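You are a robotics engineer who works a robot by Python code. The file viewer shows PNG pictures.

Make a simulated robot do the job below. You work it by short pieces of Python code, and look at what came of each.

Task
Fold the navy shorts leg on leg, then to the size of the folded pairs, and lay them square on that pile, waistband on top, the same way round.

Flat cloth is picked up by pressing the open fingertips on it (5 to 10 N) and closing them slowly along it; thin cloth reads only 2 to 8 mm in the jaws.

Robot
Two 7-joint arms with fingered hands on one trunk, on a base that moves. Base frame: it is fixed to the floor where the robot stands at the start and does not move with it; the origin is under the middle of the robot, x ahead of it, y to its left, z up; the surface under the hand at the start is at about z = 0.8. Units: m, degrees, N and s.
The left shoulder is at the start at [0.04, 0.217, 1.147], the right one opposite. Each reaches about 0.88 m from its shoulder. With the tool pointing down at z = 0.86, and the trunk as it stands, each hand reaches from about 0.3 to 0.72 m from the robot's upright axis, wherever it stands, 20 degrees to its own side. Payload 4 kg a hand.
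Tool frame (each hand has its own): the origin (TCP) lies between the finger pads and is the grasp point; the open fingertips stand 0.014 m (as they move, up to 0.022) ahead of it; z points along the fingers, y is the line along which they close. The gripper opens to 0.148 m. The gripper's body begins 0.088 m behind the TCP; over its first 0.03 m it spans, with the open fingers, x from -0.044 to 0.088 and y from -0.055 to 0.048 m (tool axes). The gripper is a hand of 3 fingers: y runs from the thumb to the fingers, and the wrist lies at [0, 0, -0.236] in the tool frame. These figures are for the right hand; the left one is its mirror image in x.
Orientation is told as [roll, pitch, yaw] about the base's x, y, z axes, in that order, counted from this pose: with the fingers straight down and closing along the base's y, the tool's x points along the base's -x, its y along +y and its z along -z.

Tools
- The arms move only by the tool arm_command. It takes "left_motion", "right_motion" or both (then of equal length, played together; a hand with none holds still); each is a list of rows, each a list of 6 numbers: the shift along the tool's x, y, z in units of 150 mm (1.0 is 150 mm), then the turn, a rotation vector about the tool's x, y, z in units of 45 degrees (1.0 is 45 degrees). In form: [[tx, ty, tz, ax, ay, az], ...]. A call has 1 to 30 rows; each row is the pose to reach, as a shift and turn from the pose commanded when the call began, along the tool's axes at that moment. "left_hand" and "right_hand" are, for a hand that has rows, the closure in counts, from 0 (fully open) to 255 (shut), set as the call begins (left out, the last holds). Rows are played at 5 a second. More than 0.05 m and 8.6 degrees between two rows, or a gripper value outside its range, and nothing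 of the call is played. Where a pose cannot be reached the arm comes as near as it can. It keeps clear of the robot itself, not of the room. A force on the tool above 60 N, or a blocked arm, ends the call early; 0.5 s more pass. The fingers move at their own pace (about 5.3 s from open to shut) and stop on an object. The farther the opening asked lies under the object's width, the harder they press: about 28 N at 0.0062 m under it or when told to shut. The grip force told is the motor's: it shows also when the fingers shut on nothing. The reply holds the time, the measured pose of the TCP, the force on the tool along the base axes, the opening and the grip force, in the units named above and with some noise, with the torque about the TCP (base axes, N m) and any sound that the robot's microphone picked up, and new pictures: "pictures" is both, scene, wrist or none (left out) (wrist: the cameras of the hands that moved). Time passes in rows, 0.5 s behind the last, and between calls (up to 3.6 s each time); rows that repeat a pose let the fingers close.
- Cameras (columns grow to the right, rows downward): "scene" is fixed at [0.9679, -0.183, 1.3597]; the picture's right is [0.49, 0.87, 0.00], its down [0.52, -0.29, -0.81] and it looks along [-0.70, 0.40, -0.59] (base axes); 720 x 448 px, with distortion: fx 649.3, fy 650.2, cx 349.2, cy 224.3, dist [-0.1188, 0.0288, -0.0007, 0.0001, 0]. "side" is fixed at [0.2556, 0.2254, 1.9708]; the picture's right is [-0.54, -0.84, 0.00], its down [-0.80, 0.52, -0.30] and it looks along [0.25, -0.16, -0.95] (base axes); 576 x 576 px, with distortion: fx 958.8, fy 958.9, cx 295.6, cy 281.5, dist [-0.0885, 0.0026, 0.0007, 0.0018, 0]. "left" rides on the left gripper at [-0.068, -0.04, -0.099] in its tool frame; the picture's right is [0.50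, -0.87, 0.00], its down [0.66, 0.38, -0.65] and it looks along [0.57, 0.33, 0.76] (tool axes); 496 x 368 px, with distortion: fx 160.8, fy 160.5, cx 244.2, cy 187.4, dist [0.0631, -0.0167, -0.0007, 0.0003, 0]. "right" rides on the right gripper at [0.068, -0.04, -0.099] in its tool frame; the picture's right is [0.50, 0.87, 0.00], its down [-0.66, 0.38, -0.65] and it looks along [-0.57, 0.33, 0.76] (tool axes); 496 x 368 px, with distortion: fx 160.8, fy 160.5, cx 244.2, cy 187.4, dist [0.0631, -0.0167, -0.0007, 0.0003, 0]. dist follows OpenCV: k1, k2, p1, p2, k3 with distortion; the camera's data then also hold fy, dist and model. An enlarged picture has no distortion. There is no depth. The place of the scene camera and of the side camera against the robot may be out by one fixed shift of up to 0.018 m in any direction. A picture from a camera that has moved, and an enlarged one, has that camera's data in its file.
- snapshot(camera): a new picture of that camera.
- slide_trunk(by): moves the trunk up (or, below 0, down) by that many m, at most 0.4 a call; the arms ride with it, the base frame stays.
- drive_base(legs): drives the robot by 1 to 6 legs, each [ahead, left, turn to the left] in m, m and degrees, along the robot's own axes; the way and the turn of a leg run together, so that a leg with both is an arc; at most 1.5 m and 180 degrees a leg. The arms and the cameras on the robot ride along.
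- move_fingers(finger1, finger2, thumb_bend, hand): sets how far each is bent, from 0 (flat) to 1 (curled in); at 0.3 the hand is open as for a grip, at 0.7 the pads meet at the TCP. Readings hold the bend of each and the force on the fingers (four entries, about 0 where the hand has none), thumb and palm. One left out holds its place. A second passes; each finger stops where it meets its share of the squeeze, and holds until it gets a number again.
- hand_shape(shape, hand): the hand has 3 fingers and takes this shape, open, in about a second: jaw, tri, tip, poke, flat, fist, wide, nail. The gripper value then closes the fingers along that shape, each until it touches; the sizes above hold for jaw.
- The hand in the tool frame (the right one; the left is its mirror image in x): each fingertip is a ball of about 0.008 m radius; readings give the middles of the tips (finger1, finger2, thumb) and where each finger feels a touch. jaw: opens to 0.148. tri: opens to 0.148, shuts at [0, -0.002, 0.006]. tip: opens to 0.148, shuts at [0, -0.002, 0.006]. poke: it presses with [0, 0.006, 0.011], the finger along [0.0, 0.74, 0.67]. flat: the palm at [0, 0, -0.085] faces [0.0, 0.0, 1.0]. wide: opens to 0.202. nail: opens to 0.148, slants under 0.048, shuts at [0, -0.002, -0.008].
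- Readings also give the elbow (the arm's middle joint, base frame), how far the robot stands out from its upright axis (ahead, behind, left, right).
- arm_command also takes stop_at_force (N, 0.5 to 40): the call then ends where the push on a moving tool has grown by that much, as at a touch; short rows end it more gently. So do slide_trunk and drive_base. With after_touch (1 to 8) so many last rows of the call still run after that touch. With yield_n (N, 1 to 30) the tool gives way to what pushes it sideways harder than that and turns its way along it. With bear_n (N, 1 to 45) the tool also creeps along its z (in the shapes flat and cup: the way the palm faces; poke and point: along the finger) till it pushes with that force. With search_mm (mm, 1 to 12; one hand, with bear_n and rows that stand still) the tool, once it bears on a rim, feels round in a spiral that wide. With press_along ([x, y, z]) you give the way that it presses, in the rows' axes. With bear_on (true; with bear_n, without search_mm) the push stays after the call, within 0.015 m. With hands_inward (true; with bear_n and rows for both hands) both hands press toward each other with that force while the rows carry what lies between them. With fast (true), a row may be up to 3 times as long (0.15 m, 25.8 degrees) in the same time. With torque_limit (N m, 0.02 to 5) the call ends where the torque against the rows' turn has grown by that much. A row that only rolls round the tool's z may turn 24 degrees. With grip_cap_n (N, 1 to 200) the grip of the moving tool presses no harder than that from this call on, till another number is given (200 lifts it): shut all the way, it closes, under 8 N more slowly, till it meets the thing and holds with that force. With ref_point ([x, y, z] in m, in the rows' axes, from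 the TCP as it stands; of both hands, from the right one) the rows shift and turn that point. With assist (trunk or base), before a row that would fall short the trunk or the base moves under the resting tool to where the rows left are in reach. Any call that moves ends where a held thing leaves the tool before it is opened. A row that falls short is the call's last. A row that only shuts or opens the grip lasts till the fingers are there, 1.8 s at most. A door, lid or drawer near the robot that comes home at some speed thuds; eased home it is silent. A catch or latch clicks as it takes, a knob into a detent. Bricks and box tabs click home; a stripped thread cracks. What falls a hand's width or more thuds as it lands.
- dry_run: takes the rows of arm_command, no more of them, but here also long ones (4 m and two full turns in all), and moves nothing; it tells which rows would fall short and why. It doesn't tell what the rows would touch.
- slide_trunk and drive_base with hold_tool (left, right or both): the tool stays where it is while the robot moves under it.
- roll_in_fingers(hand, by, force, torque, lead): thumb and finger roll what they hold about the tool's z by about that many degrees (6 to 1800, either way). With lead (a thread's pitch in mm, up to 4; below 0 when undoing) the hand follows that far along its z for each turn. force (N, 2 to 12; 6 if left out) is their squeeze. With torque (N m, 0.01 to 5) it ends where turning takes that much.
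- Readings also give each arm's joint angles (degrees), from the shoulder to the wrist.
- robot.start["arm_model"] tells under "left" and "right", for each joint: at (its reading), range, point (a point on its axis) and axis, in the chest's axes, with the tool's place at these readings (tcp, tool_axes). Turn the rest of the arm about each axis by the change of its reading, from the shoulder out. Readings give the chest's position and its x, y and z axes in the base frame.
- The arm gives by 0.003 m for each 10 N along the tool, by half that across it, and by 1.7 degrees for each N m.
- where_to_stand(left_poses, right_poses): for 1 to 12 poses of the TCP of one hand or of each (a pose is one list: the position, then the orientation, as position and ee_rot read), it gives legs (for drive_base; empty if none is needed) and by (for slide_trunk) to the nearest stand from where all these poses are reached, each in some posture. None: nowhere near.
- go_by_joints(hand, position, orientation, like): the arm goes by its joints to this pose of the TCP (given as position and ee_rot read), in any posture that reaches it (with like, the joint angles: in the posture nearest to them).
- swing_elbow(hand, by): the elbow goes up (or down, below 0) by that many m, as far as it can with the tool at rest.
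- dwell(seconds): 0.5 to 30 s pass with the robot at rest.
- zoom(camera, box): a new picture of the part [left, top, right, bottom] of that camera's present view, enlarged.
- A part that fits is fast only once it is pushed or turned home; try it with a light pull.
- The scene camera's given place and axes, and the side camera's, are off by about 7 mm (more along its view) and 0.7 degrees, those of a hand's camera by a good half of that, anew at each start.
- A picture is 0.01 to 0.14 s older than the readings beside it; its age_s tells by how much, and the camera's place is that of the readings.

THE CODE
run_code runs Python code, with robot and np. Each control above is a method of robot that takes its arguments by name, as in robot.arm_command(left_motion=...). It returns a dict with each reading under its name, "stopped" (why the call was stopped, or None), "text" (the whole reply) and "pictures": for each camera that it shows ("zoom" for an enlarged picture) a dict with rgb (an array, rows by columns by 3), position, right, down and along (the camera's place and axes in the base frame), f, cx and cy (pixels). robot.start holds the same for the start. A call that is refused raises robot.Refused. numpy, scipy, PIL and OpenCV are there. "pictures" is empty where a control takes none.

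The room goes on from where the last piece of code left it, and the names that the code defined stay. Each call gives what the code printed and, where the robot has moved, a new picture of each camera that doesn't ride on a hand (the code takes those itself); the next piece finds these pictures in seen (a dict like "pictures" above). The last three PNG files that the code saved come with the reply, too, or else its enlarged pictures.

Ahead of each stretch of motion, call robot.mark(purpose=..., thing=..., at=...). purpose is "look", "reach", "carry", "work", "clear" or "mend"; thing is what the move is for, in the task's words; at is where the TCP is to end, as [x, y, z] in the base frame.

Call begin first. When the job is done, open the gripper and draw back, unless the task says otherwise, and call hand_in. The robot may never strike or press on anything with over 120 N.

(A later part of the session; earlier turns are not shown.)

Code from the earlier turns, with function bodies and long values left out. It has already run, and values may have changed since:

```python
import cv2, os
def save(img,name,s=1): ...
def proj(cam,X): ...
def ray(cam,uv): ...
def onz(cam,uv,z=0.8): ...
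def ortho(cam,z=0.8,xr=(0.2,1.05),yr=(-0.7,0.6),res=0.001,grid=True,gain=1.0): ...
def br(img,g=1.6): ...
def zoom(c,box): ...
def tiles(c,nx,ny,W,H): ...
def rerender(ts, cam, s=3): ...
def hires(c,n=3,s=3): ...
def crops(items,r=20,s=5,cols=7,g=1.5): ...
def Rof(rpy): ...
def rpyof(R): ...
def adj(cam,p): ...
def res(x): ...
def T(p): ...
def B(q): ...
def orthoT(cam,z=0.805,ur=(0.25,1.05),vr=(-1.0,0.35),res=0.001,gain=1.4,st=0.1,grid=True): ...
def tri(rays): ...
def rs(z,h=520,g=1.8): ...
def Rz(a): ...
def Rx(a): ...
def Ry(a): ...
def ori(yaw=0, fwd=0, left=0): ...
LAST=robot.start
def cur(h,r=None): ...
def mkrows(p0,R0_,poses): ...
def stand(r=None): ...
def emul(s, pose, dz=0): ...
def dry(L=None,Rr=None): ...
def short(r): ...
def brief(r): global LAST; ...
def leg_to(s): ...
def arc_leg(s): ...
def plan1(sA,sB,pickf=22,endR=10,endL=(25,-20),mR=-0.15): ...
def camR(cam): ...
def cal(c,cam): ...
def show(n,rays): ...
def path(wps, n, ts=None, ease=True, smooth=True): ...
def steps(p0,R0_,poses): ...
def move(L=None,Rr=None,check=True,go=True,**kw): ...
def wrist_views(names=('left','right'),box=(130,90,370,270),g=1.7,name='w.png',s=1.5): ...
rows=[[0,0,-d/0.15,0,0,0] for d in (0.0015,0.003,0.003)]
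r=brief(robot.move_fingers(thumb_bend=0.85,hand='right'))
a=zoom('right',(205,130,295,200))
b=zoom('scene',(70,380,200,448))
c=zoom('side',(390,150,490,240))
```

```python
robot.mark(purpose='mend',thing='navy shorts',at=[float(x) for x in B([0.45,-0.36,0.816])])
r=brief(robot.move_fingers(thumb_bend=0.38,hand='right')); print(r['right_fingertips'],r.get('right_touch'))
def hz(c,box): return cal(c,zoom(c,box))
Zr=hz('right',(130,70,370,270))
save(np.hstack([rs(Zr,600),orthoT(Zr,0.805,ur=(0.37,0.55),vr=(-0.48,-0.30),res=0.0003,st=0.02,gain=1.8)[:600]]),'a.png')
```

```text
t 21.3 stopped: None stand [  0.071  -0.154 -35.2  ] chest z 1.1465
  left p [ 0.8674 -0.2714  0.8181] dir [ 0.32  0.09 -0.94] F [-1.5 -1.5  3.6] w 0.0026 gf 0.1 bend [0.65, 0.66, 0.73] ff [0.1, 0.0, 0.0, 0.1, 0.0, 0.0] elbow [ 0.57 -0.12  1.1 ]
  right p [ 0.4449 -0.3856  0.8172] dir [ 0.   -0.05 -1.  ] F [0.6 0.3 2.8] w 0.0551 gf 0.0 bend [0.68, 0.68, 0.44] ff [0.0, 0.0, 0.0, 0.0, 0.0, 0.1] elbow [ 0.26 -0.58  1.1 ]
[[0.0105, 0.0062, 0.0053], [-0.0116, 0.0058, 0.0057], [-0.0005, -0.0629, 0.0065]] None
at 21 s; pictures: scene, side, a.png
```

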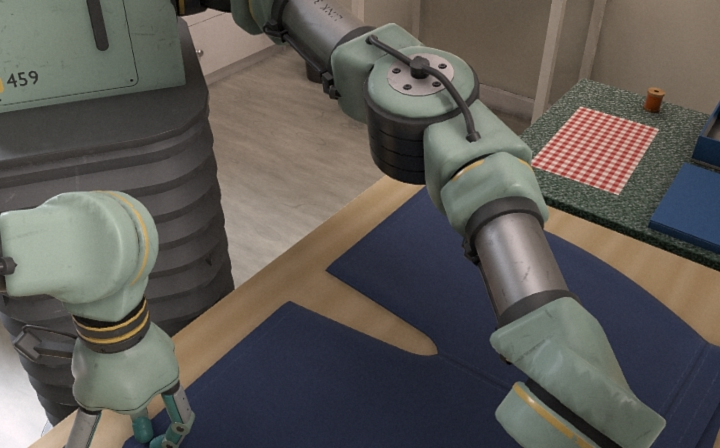

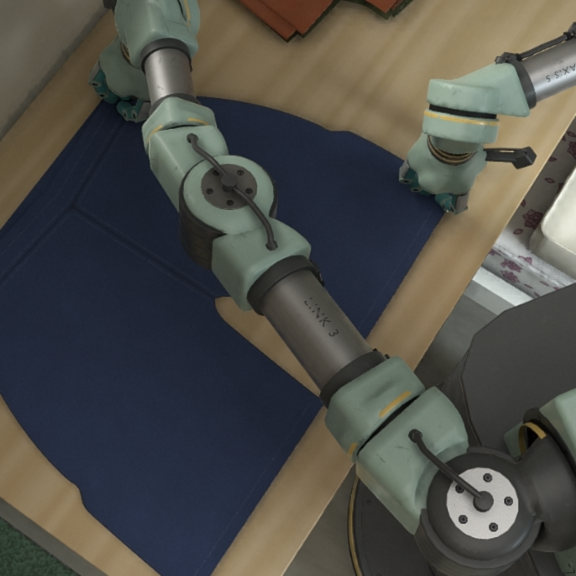

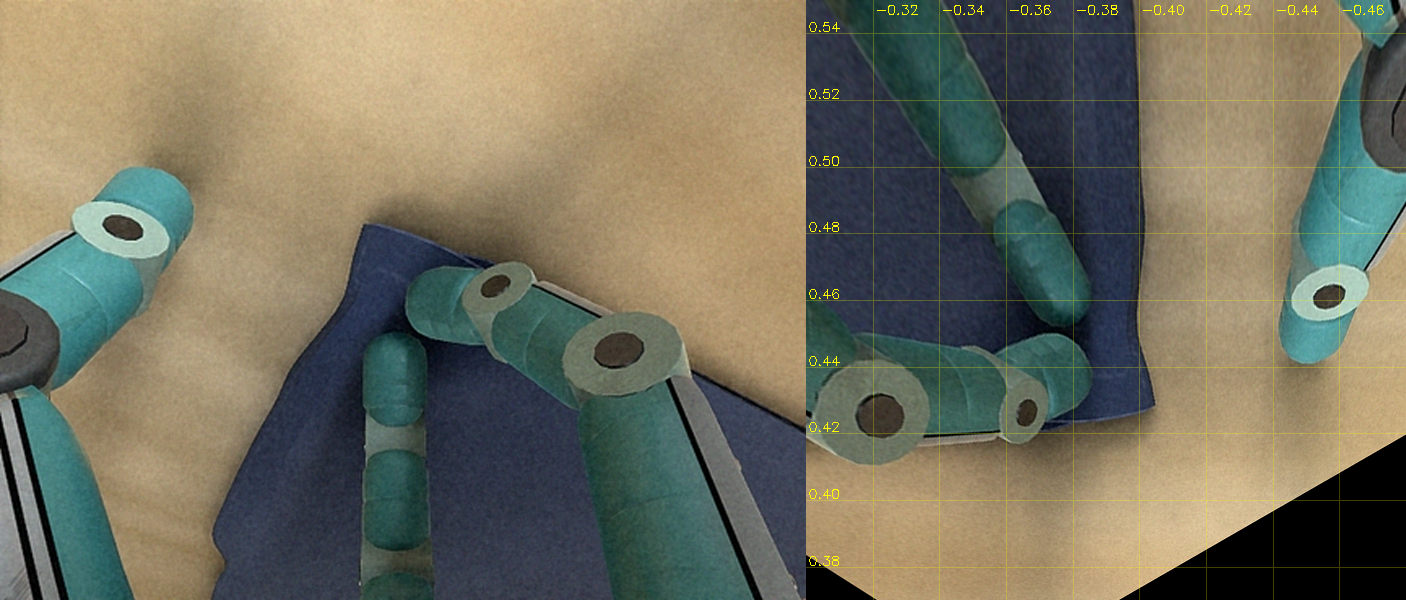

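```python
oR=ori(0,0,0.5); p0,R0c=cur('right')
Rr=path([(p0,R0c),(p0+[0.001,0.002,0.012],R0c),(np.array([0.452,-0.364,0.829]),oR)],4,ts=[0,0.45,1],ease=False)
r=move(None,Rr); print(r['right_fingertips'])
Zr=hz('right',(130,70,370,270))
save(np.hstack([rs(Zr,600),orthoT(Zr,0.805,ur=(0.37,0.55),vr=(-0.48,-0.30),res=0.0003,st=0.02,gain=1.8)[:600]]),'a.png')
```

```text
R step (np.float64(0.0124), np.float64(1.5))
t 22.7 stopped: None stand [  0.071  -0.154 -35.2  ] chest z 1.1465
  left p [ 0.8677 -0.2714  0.8181] dir [ 0.32  0.09 -0.94] F [-1.3 -1.6  3.6] w 0.0026 gf 0.1 bend [0.65, 0.66, 0.73] ff [0.1, 0.0, 0.1, 0.0, 0.0, 0.1] elbow [ 0.57 -0.12  1.1 ]
  right p [ 0.4518 -0.3639  0.8284] dir [-0.    0.01 -1.  ] F [-0.2 -1.1 -0.4] w 0.0593 gf 0.0 bend [0.68, 0.68, 0.4] ff [0.0, 0.0, 0.0, 0.0, 0.0, 0.0] elbow [ 0.27 -0.58  1.1 ]
  * right joints allow a turn about the tool's z of [80.0, -290.0]
[[0.0105, 0.0062, 0.0053], [-0.0116, 0.0058, 0.0057], [-0.0002, -0.0664, 0.006]]
at 23 s; pictures: scene, side, a.png
```

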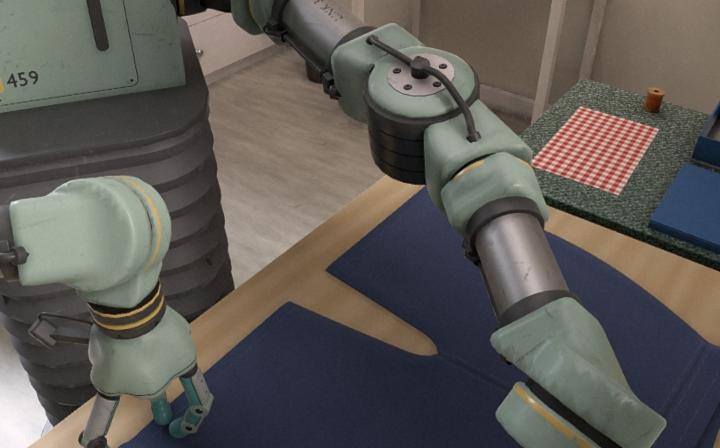

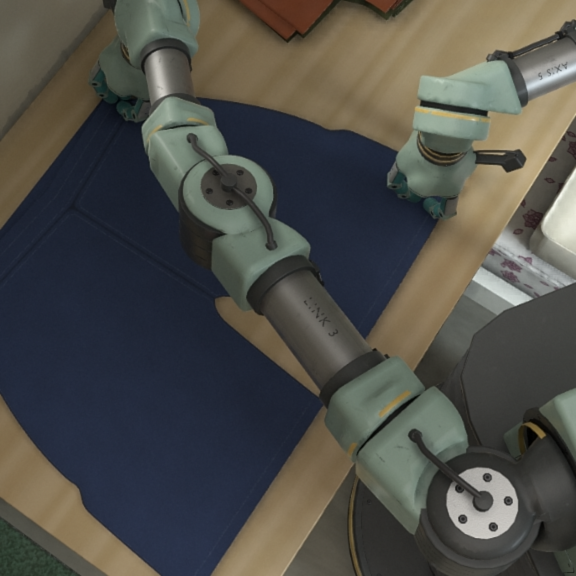

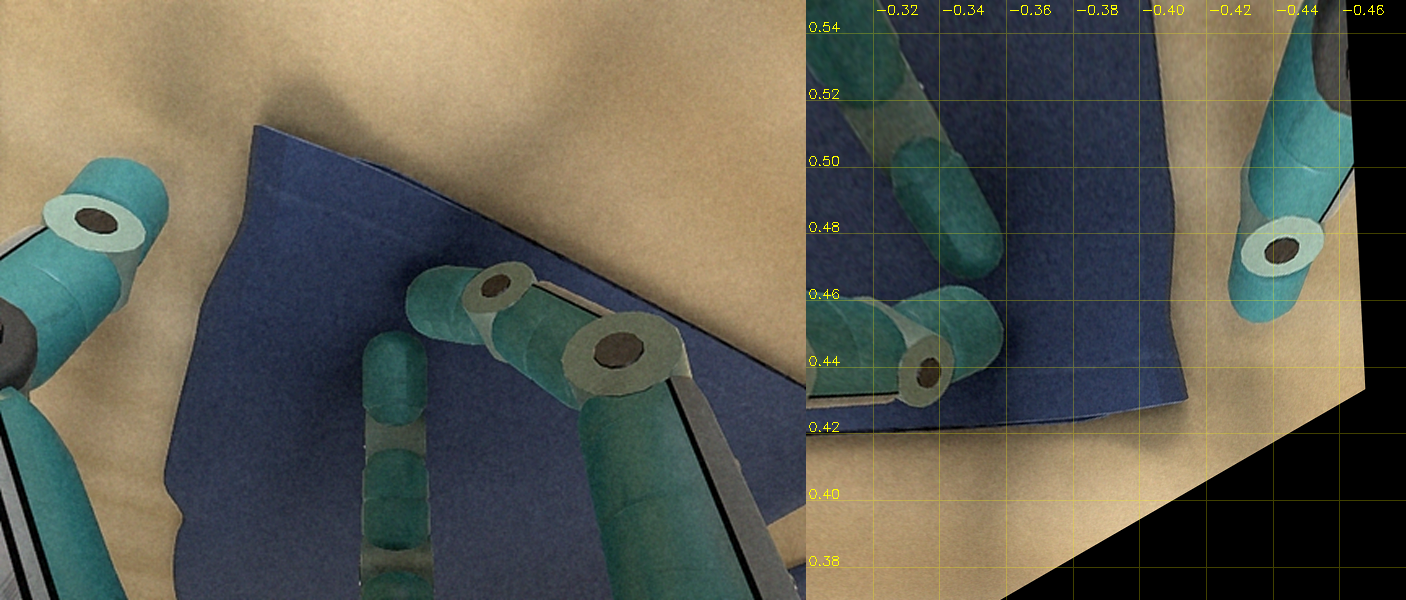

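```python
r=brief(robot.arm_command(right_motion=[[0.]*6]*9,bear_n=6.5))
def tipsT(h):
    p,R=cur(h); return np.array([p+R@np.array(t) for t in LAST[h+'_fingertips']]).round(4).tolist()
print(tipsT('right'))
r=brief(robot.move_fingers(thumb_bend=0.85,hand='right')); print(r['right_fingertips'],r.get('right_touch'),tipsT('right'))
wrist_views(box=(150,90,350,240))
```

```text
t 24.6 stopped: None stand [  0.071  -0.154 -35.2  ] chest z 1.1466
  left p [ 0.8676 -0.2712  0.8181] dir [ 0.32  0.09 -0.94] F [-0.6 -1.6  3.5] w 0.0026 gf 0.0 bend [0.65, 0.66, 0.73] ff [0.0, 0.0, 0.0, 0.1, 0.0, 0.1] elbow [ 0.57 -0.12  1.1 ]
  right p [ 0.4522 -0.3638  0.8156] dir [-0.    0.01 -1.  ] F [-0.6 -0.5  7. ] w 0.0587 gf 0.1 bend [0.68, 0.69, 0.4] ff [0.0, 0.0, 0.0, 0.0, 0.1, 0.1] elbow [ 0.27 -0.57  1.09]
  * right joints allow a turn about the tool's z of [80.0, -290.0]
[[0.4415, -0.3596, 0.8105], [0.4624, -0.359, 0.8104], [0.4525, -0.4301, 0.809]]
t 25.6 stopped: None stand [  0.071  -0.154 -35.2  ] chest z 1.1466
  left p [ 0.8676 -0.2712  0.8181] dir [ 0.32  0.09 -0.94] F [-0.6 -1.6  3.8] w 0.0026 gf 0.1 bend [0.65, 0.66, 0.73] ff [0.1, 0.0, 0.0, 0.0, 0.0, 0.1] elbow [ 0.57 -0.12  1.1 ]
  right p [ 0.4527 -0.364   0.8157] dir [ 0.    0.01 -1.  ] F [-0.  -0.5  6.6] w 0.008 gf 0.1 bend [0.69, 0.69, 0.62] ff [0.0, 0.0, 0.0, 0.1, 0.1, 0.0] elbow [ 0.27 -0.57  1.09]
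[[0.01, 0.0057, 0.0047], [-0.0103, 0.0047, 0.0052], [-0.0001, -0.0144, 0.0006]] None [[0.4427, -0.3583, 0.811], [0.463, -0.3593, 0.8105], [0.4528, -0.3784, 0.815]]
at 26 s; pictures: scene, side, w.png
```

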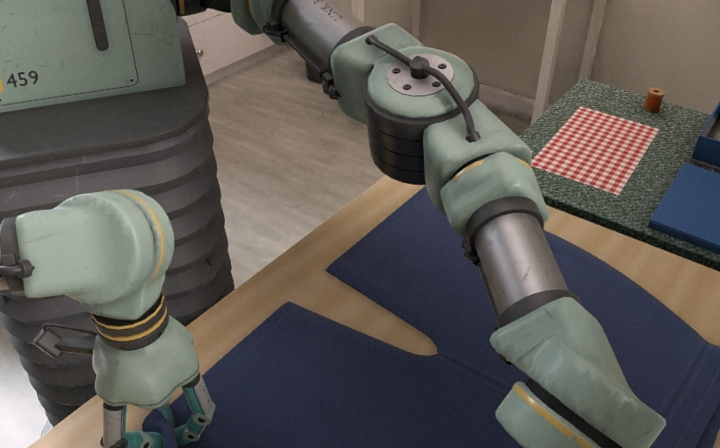

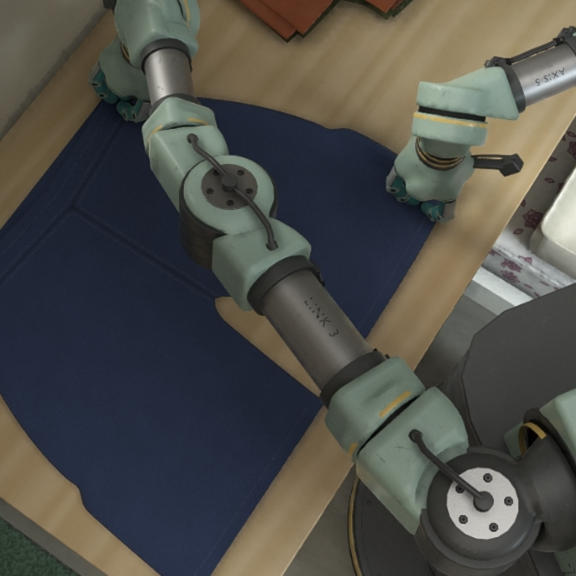

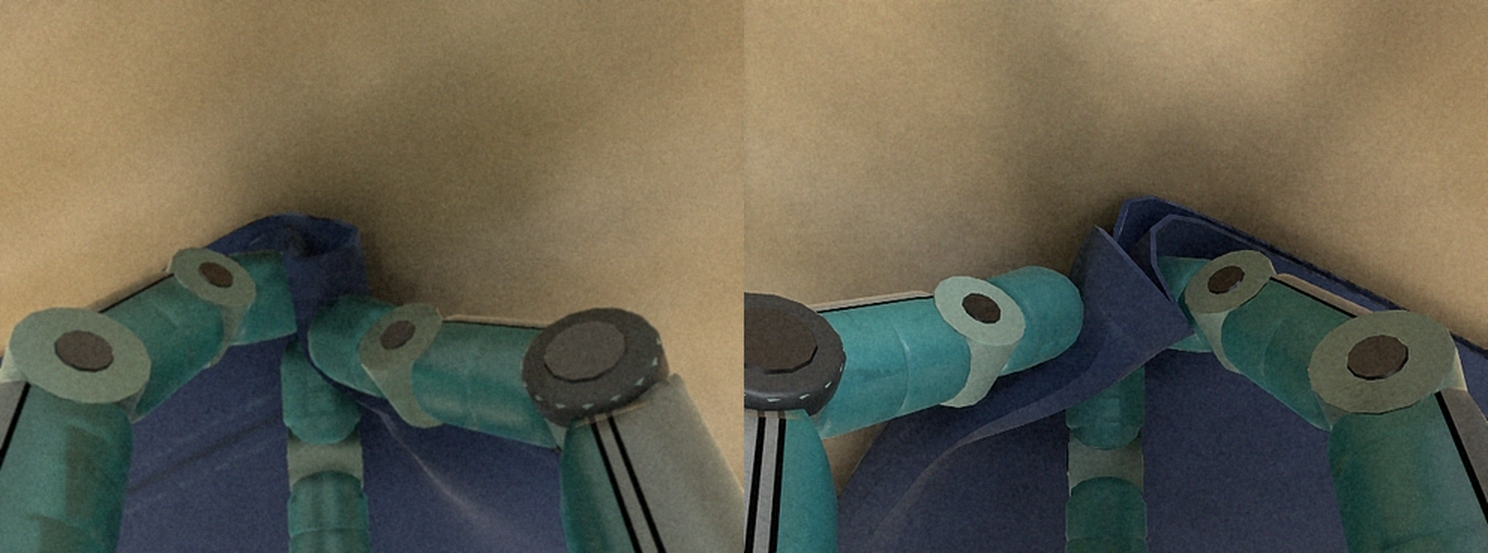

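```python
r=brief(robot.move_fingers(thumb_bend=0.85,hand='right')); print(r['right_fingertips'],r.get('right_touch'),tipsT('right'))
wrist_views(box=(150,90,350,240))
pL,RL=cur('left'); pR,RR=cur('right')
L=path([(pL,RL),(pL+[0,0.018,0.025],RL),((0.864,-0.195,0.89),ori(0,30,-10)),((0.864,-0.125,0.94),ori(0,40,-26))],20,ts=[0,0.15,0.58,1])
Rr=path([(pR,RR),(pR+[0,0.02,0.03],RR),((0.452,-0.25,0.935),ori(0,0,0)),((0.452,-0.15,1.02),ori(0,0,0))],20,ts=[0,0.15,0.58,1])
print([round(float(np.linalg.norm(a[0]-b[0])),3) for a,b in zip(L,Rr)],np.linalg.norm(pL-pR))
move(L,Rr,go=False)
```

```text
t 26.8 stopped: None stand [  0.071  -0.154 -35.2  ] chest z 1.1466
  left p [ 0.8676 -0.2713  0.8181] dir [ 0.32  0.1  -0.94] F [-0.5 -1.3  3.1] w 0.0026 gf 0.0 bend [0.65, 0.66, 0.73] ff [0.1, 0.1, 0.0, 0.0, 0.1, 0.1] elbow [ 0.57 -0.12  1.1 ]
  right p [ 0.4527 -0.3649  0.8166] dir [ 0.    0.01 -1.  ] F [-0.5 -2.5  8.8] w 0.0019 gf 0.0 bend [0.66, 0.66, 0.73] ff [0.0, 0.0, 0.0, 0.0, 0.0, 0.0] elbow [ 0.27 -0.58  1.09]
[[0.0103, 0.0131, 0.0051], [-0.0109, 0.0127, 0.0065], [0.0002, 0.0019, -0.0018]] None [[0.4424, -0.3518, 0.8116], [0.4636, -0.3521, 0.8102], [0.4525, -0.363, 0.8184]]
[0.425, 0.425, 0.425, 0.425, 0.424, 0.423, 0.422, 0.421, 0.42, 0.419, 0.418, 0.418, 0.418, 0.418, 0.419, 0.419, 0.419, 0.42, 0.42, 0.42] 0.42528995990970686
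L step (np.float64(0.0119), np.float64(2.8))
R step (np.float64(0.0203), np.float64(0.1))
dry ok
at 27 s; pictures: scene, side, w.png
```

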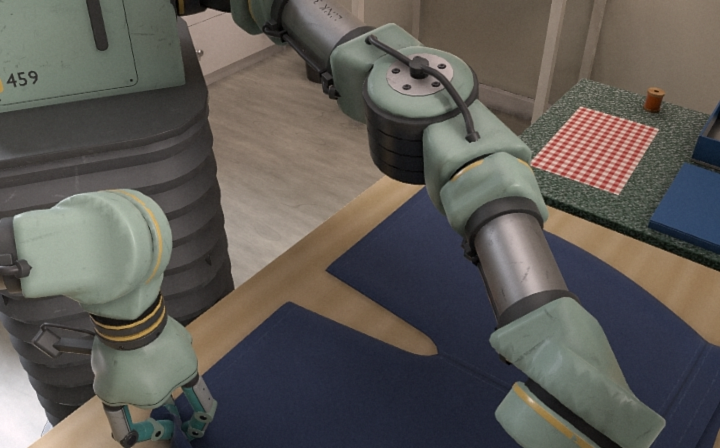

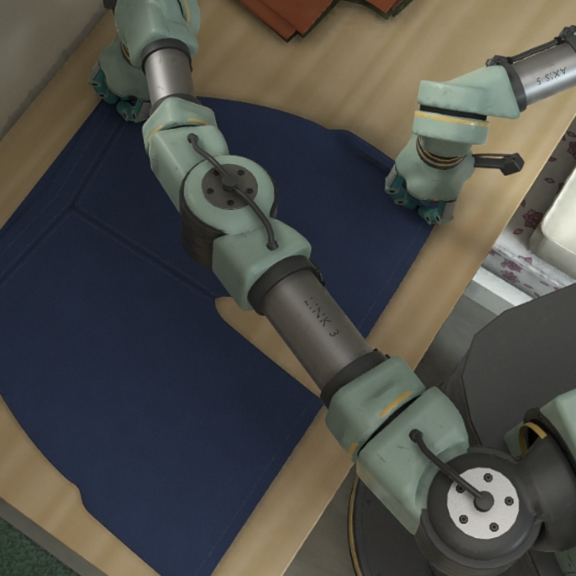

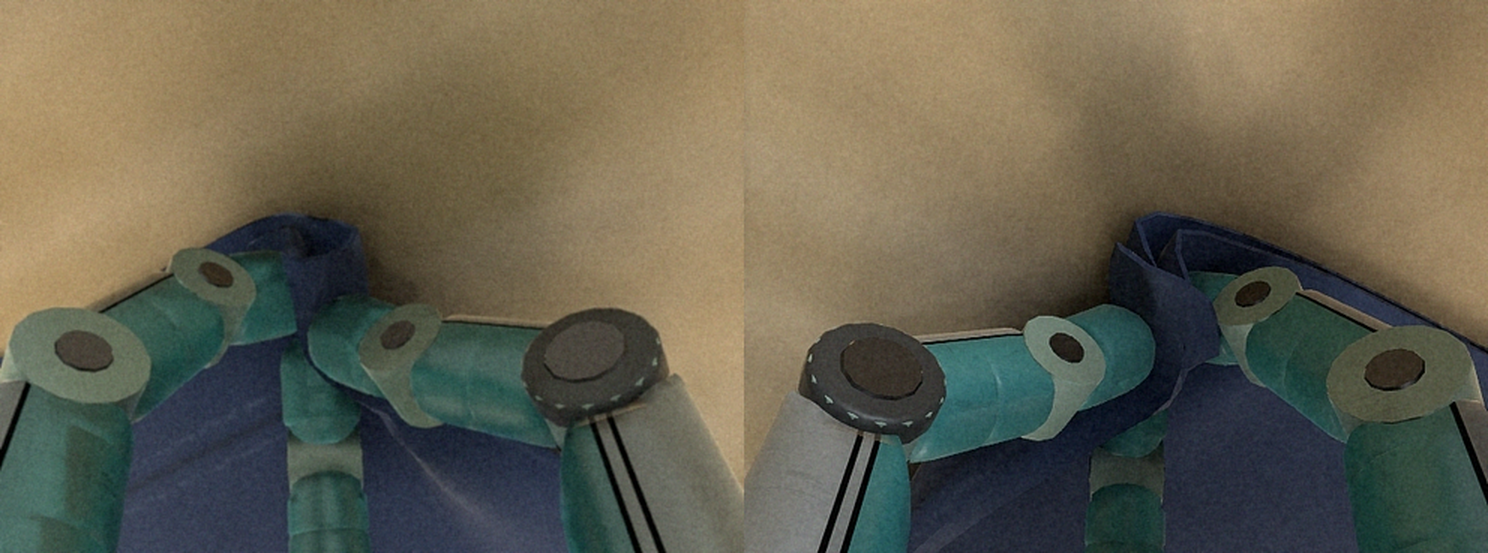

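```python
robot.mark(purpose='work',thing='navy shorts, leg on leg',at=[float(x) for x in B([0.452,0.15,0.83])])
r=move(L,Rr,check=False)
wrist_views(box=(0,0,496,368),s=1.5)
```

```text
L step (np.float64(0.0119), np.float64(2.8))
R step (np.float64(0.0203), np.float64(0.1))
t 30.4 stopped: stopped in row 17 (right hand): the held thing left the tool; the commanded pose is now the measured one stand [  0.071  -0.154 -35.2  ] chest z 1.1465
  left p [ 0.862  -0.1481  0.9204] dir [ 0.58 -0.32 -0.75] F [-1.  -1.  -0.7] w 0.0037 gf 0.2 bend [0.64, 0.64, 0.79] ff [0.0, 0.1, 0.1, 0.0, 0.0, 0.1] elbow [0.56 0.15 1.13]
  right p [ 0.4523 -0.1835  0.9862] dir [-0.01 -0.   -1.  ] F [ 0.3 -0.6 -0.4] w 0.0129 gf 0.0 bend [0.68, 0.68, 0.9] ff [0.0, 0.0, 0.1, 0.0, 0.0, 0.1] elbow [ 0.33 -0.44  1.2 ]
  * left joints allow a turn about the tool's z of [160.0, -240.0]
  * right joints allow a turn about the tool's z of [70.0, -300.0]
at 31 s; pictures: scene, side, w.png
```

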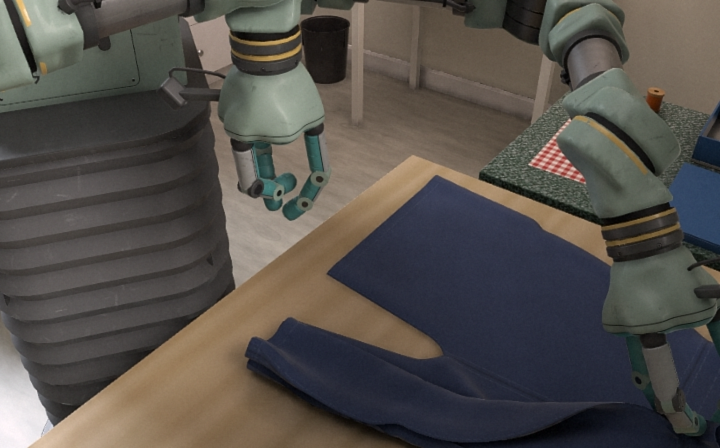

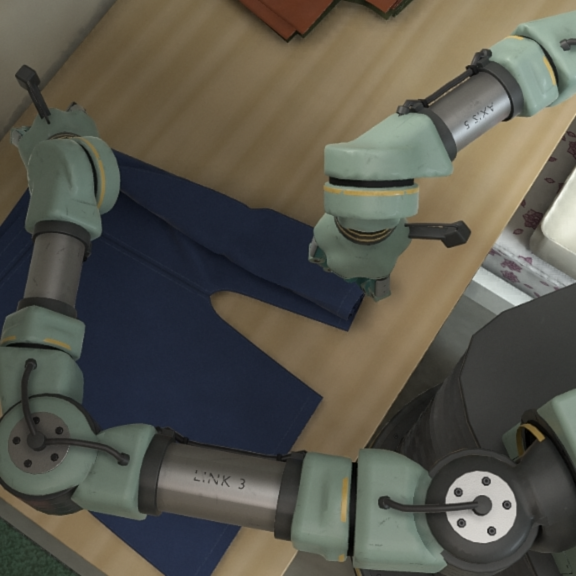

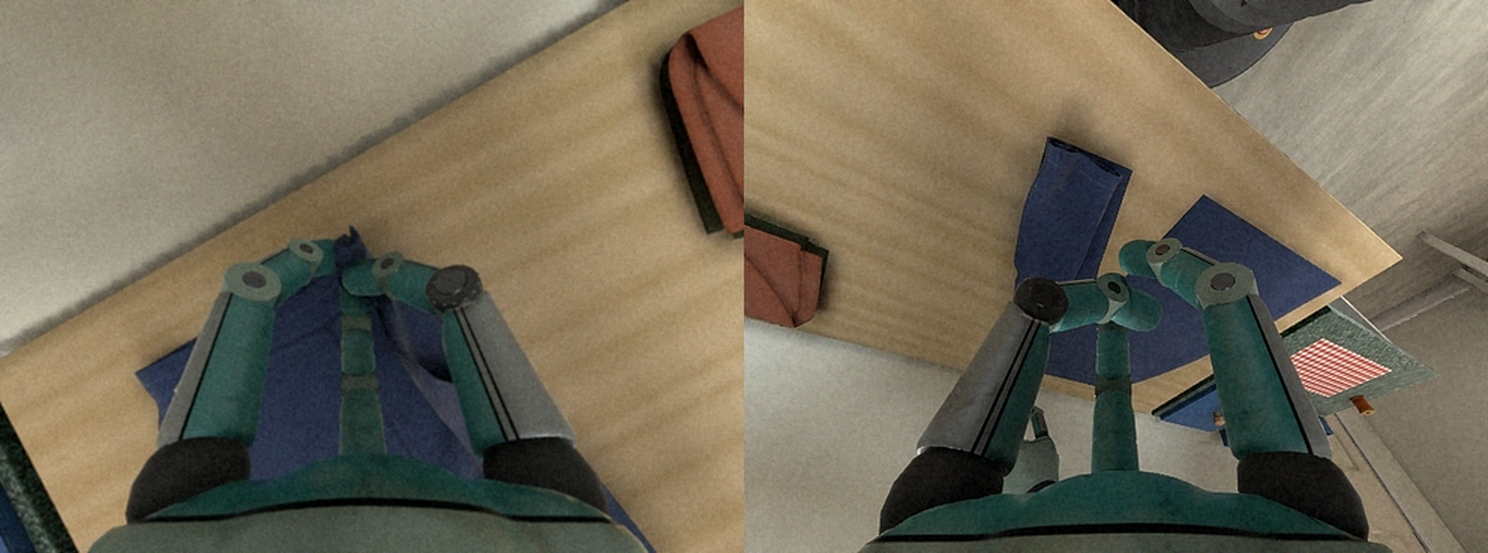

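```python
print(LAST['left_fingertips'],LAST['right_fingertips'])
a=zoom('left',(190,120,300,230)); b=zoom('scene',(225,300,385,410)); c=hz('right',(160,70,280,200)); d=zoom('scene',(560,330,720,448))
save(np.hstack([rs(a,560),rs(d,560)]),'a.png'); save(np.hstack([rs(b,560),rs(c,560)]),'b.png')
Cs=cal('side',hires('side',2,2)); Cc=cal('scene',hires('scene',2,2))
save(np.hstack([orthoT(Cs,0.815,ur=(0.35,0.95),vr=(-0.4,0.25),res=0.0008,st=0.05,gain=1.8),orthoT(Cc,0.815,ur=(0.35,0.95),vr=(-0.4,0.25),res=0.0008,st=0.05,gain=1.8)]),'c.png')
```

```text
[[-0.0121, 0.0133, 0.0085], [0.0117, 0.0135, 0.0078], [0.0003, 0.0051, -0.0031]] [[0.0109, 0.0061, 0.0059], [-0.0107, 0.0054, 0.0058], [-0.0005, 0.0174, -0.0174]]
at 31 s; pictures: a.png, b.png, c.png
```

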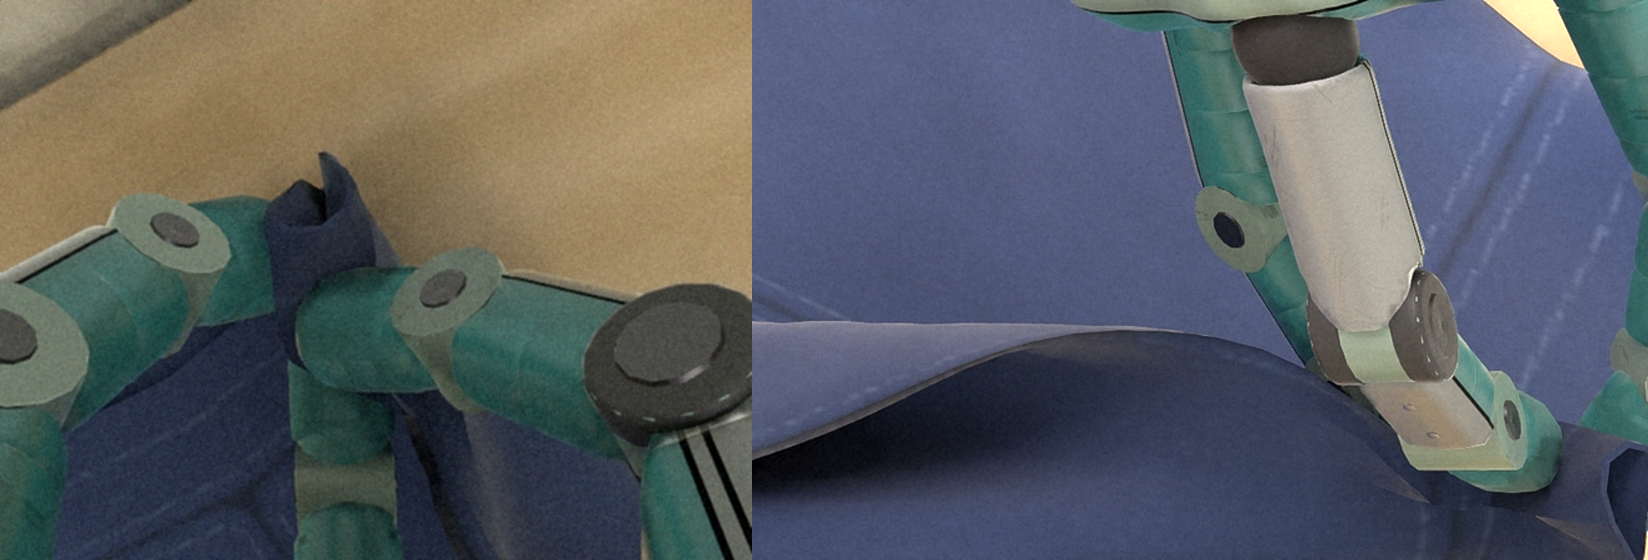

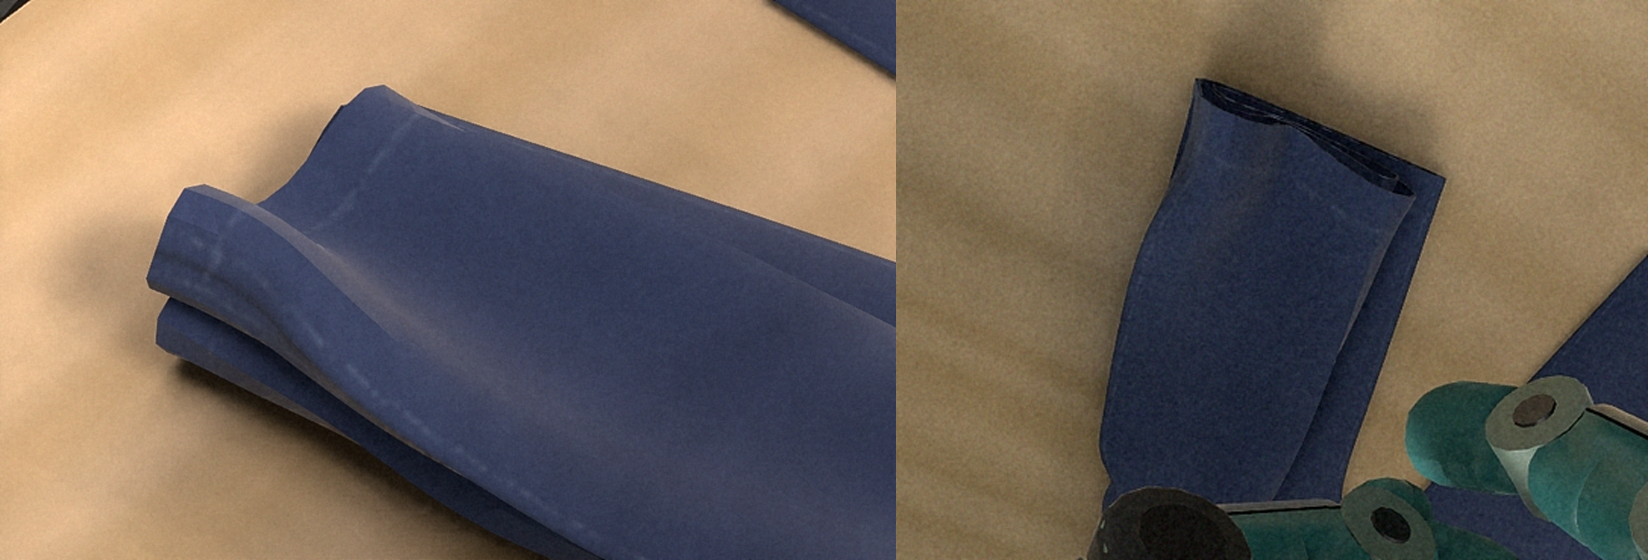

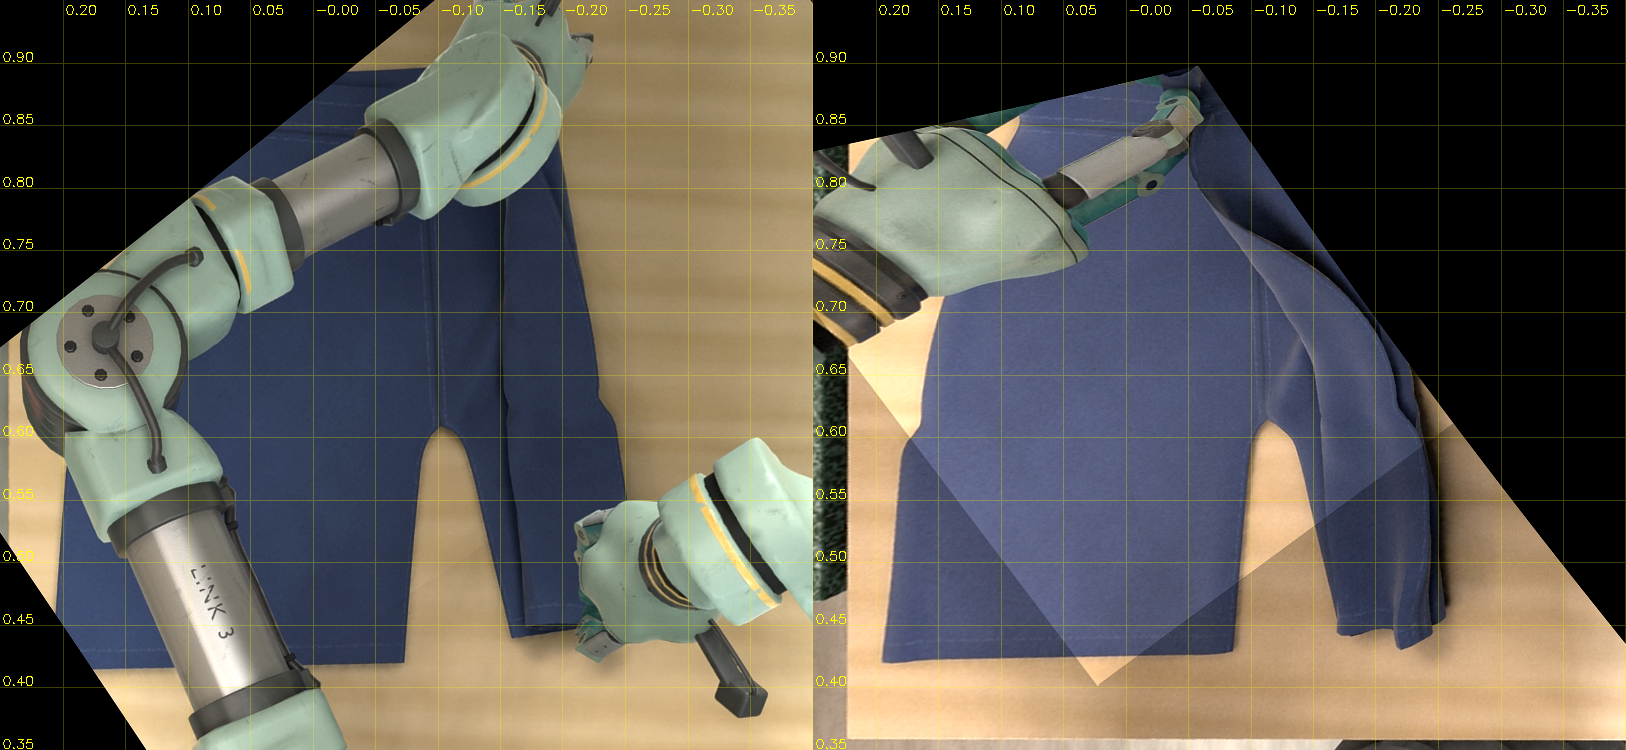

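```python
Zs=hz('scene',(235,305,335,375)); Zr=hz('right',(190,80,265,135))
def gridpic(z,s=2,g=2.0,step=50):
    im=br(cv2.resize(z['rgb'],None,fx=s,fy=s,interpolation=cv2.INTER_CUBIC),g)
    for x in range(0,z['rgb'].shape[1],step): cv2.line(im,(x*s,0),(x*s,10),(255,255,0),1); cv2.putText(im,str(x),(x*s+2,22),0,0.45,(255,255,0),1)
    for y in range(0,z['rgb'].shape[0],step): cv2.line(im,(0,y*s),(10,y*s),(255,255,0),1); cv2.putText(im,str(y),(12,y*s+5),0,0.45,(255,255,0),1)
    return im
save(gridpic(Zs,2),'a.png'); save(gridpic(Zr,3,2.4),'b.png')
print(T(Zs['position']),T(Zr['position']))
```

```text
[ 0.8205 -0.5547  1.3504] [ 0.386  -0.2255  1.0864]
at 31 s; pictures: a.png, b.png
```

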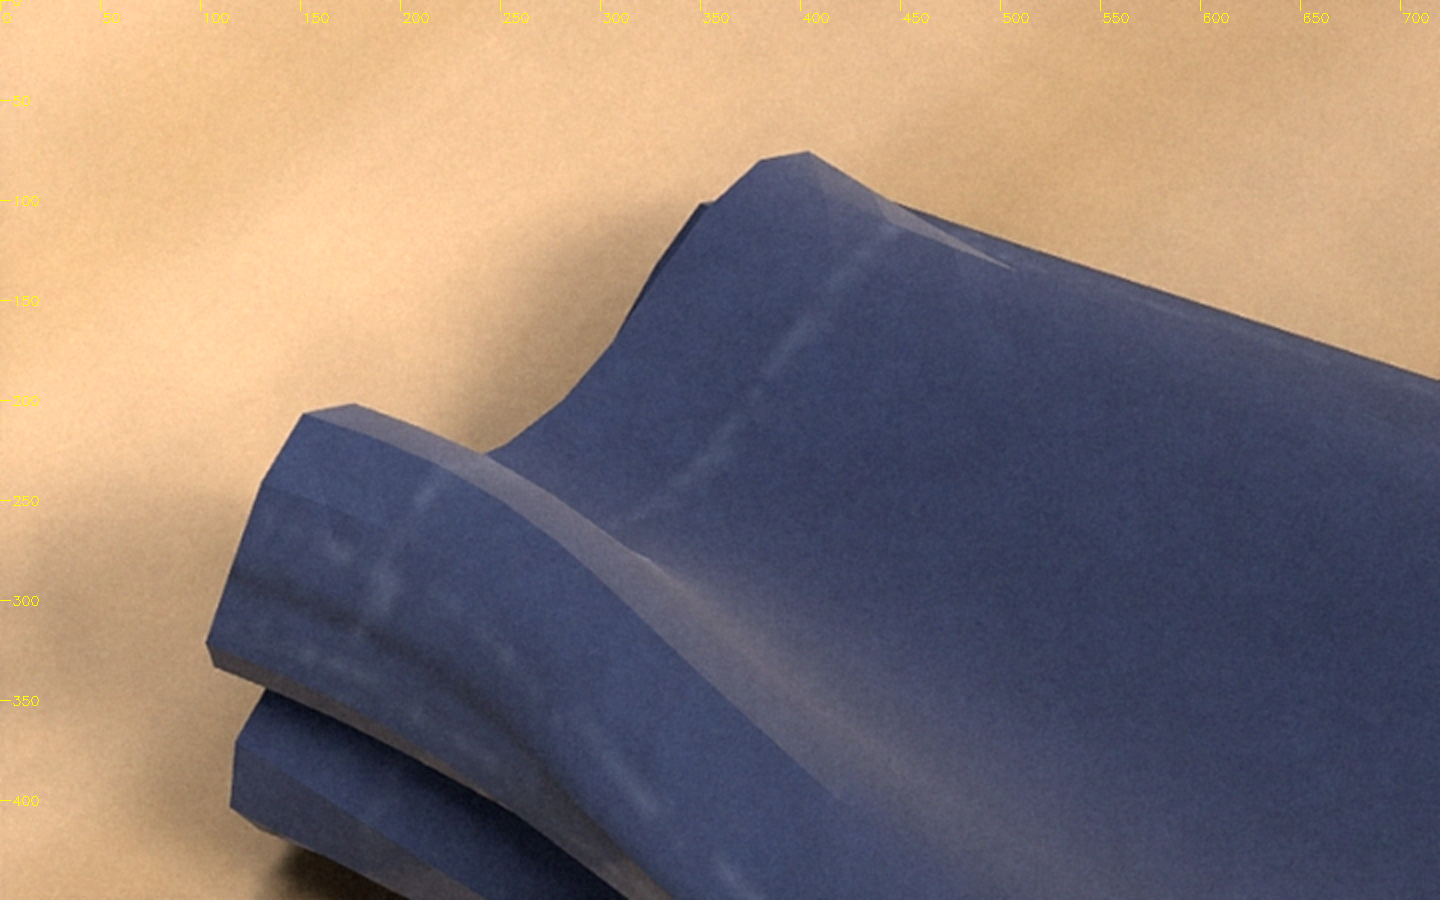

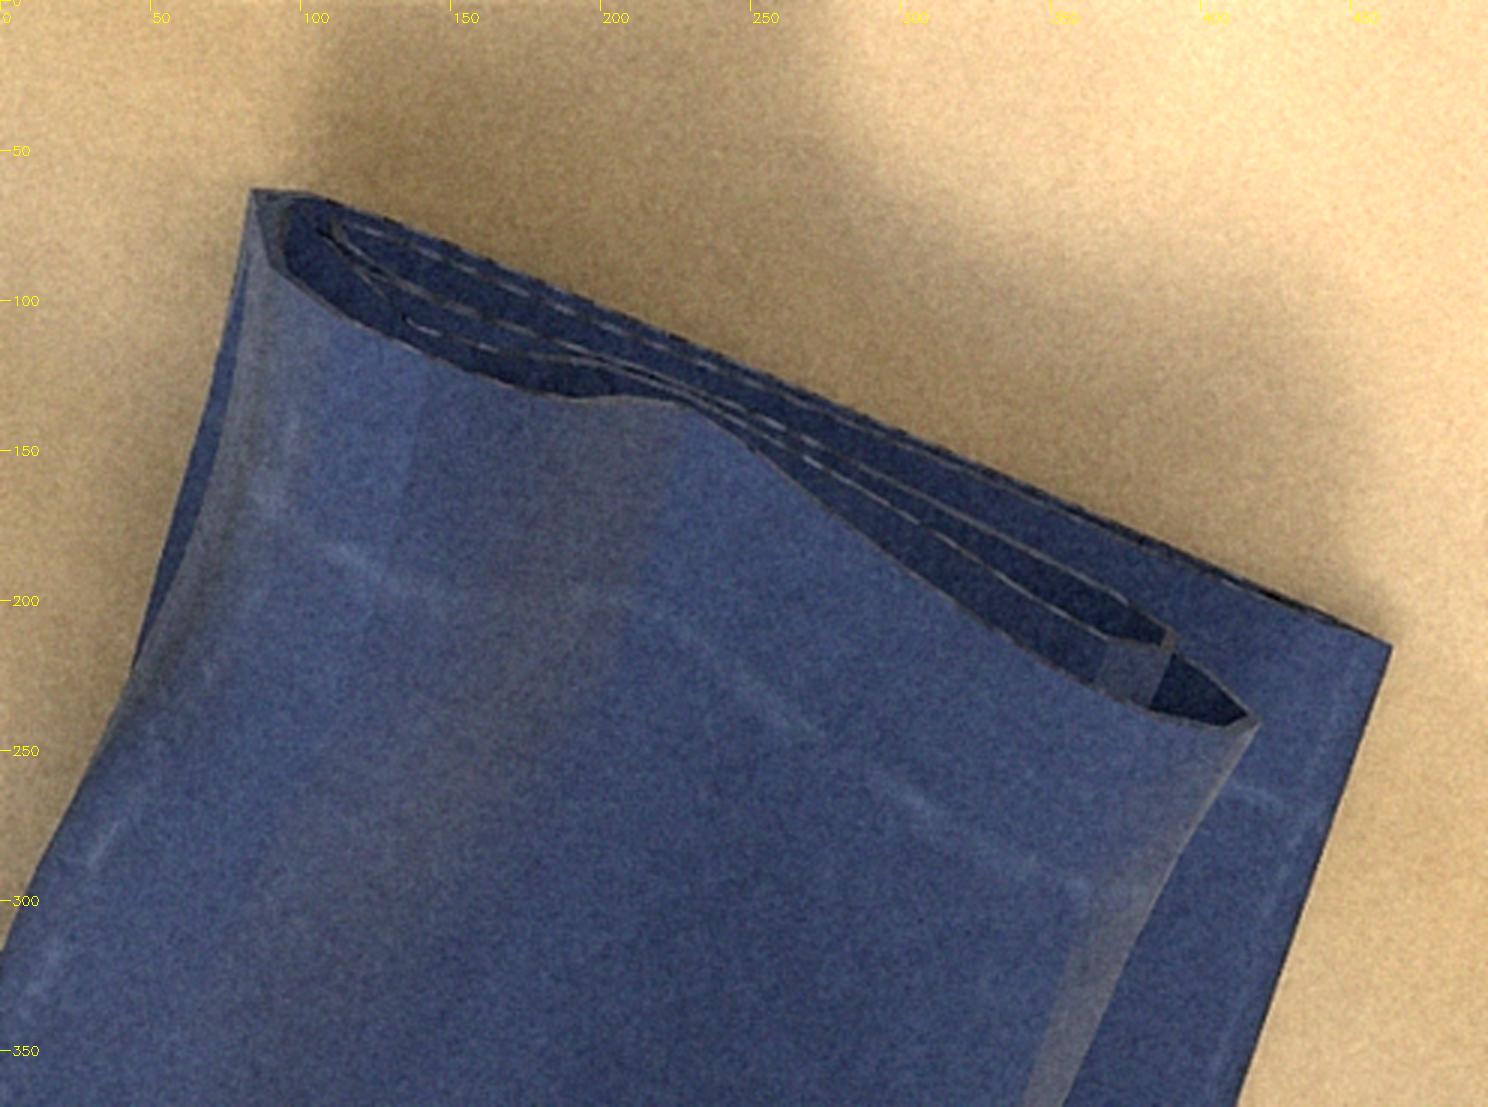

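```python
def s2(p): return (p[0]/2-.25,p[1]/2-.25)
def s3(p): return (p[0]/3-.33,p[1]/3-.33)
show('tip',[(Zs,s2((207,642))),(Zr,s3((250,189)))])
for n,ps in [('v1',(230,570)),('v2',(262,485)),('v3',(303,414)),('v4',(354,404))]:
    for pr in [(275,268),(345,320),(420,352),(570,400),(685,402)]:
        X,e=tri([(Zs,s2(ps)),(Zr,s3(pr))])
        if max(e)<14: print(n,pr,T(X),e)
show('lefttop',[(Zs,s2((808,152))),(Zr,s3((1225,727)))])
show('innerhem',[(Zs,s2((700,204))),(Zr,s3((1392,647)))])
def onu(cam,uv,u):
    d=T(ray(cam,uv)); p=T(cam['position']); return p+d*((u-p[0])/d[:,:1])
print('lower loop',onu(Zs,[s2(p) for p in [(268,690),(236,742),(231,806),(265,830)]],0.44))
print('top profile',onu(Zs,[s2(p) for p in [(207,642),(230,570),(262,485),(303,414),(354,404),(500,448),(560,403),(615,340),(760,161),(808,152)]],0.443))
# side seam further up the leg
Zs2=hz('scene',(235,320,455,448)); Zr2=hz('right',(150,80,280,200)); save(gridpic(Zs2,2),'a.png'); save(gridpic(Zr2,3,2.4),'b.png')
```

```text
tip [ 0.4512 -0.2521  0.8277] [4.0, 3.6]
v1 (275, 268) [ 0.4525 -0.2488  0.8348] [0.5, 0.7]
v2 (275, 268) [ 0.452  -0.2464  0.8418] [12.5, 11.8]
v2 (345, 320) [ 0.4517 -0.2432  0.8398] [1.5, 1.6]
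v2 (420, 352) [ 0.4506 -0.2398  0.837 ] [13.3, 12.4]
v3 (345, 320) [ 0.4516 -0.2409  0.8453] [13.1, 12.3]
v3 (420, 352) [ 0.4506 -0.2375  0.8425] [1.6, 1.3]
v4 (570, 400) [ 0.4491 -0.2287  0.836 ] [6.6, 6.2]
lefttop [ 0.4491 -0.1735  0.8212] [1.2, 0.9]
innerhem [ 0.4372 -0.1679  0.807 ] [32.8, 26.3]
lower loop [[ 0.44   -0.2362  0.7999]
 [ 0.44   -0.2405  0.7971]
 [ 0.44   -0.2421  0.7902]
 [ 0.44   -0.2387  0.7838]]
top profile [[ 0.443  -0.2446  0.8157]
 [ 0.443  -0.241   0.8215]
 [ 0.443  -0.2362  0.828 ]
 [ 0.443  -0.2307  0.832 ]
 [ 0.443  -0.2249  0.8283]
 [ 0.443  -0.2087  0.8089]
 [ 0.443  -0.2009  0.8081]
 [ 0.443  -0.1935  0.8099]
 [ 0.443  -0.1733  0.8163]
 [ 0.443  -0.167   0.8124]]
at 31 s; pictures: a.png, b.png
```

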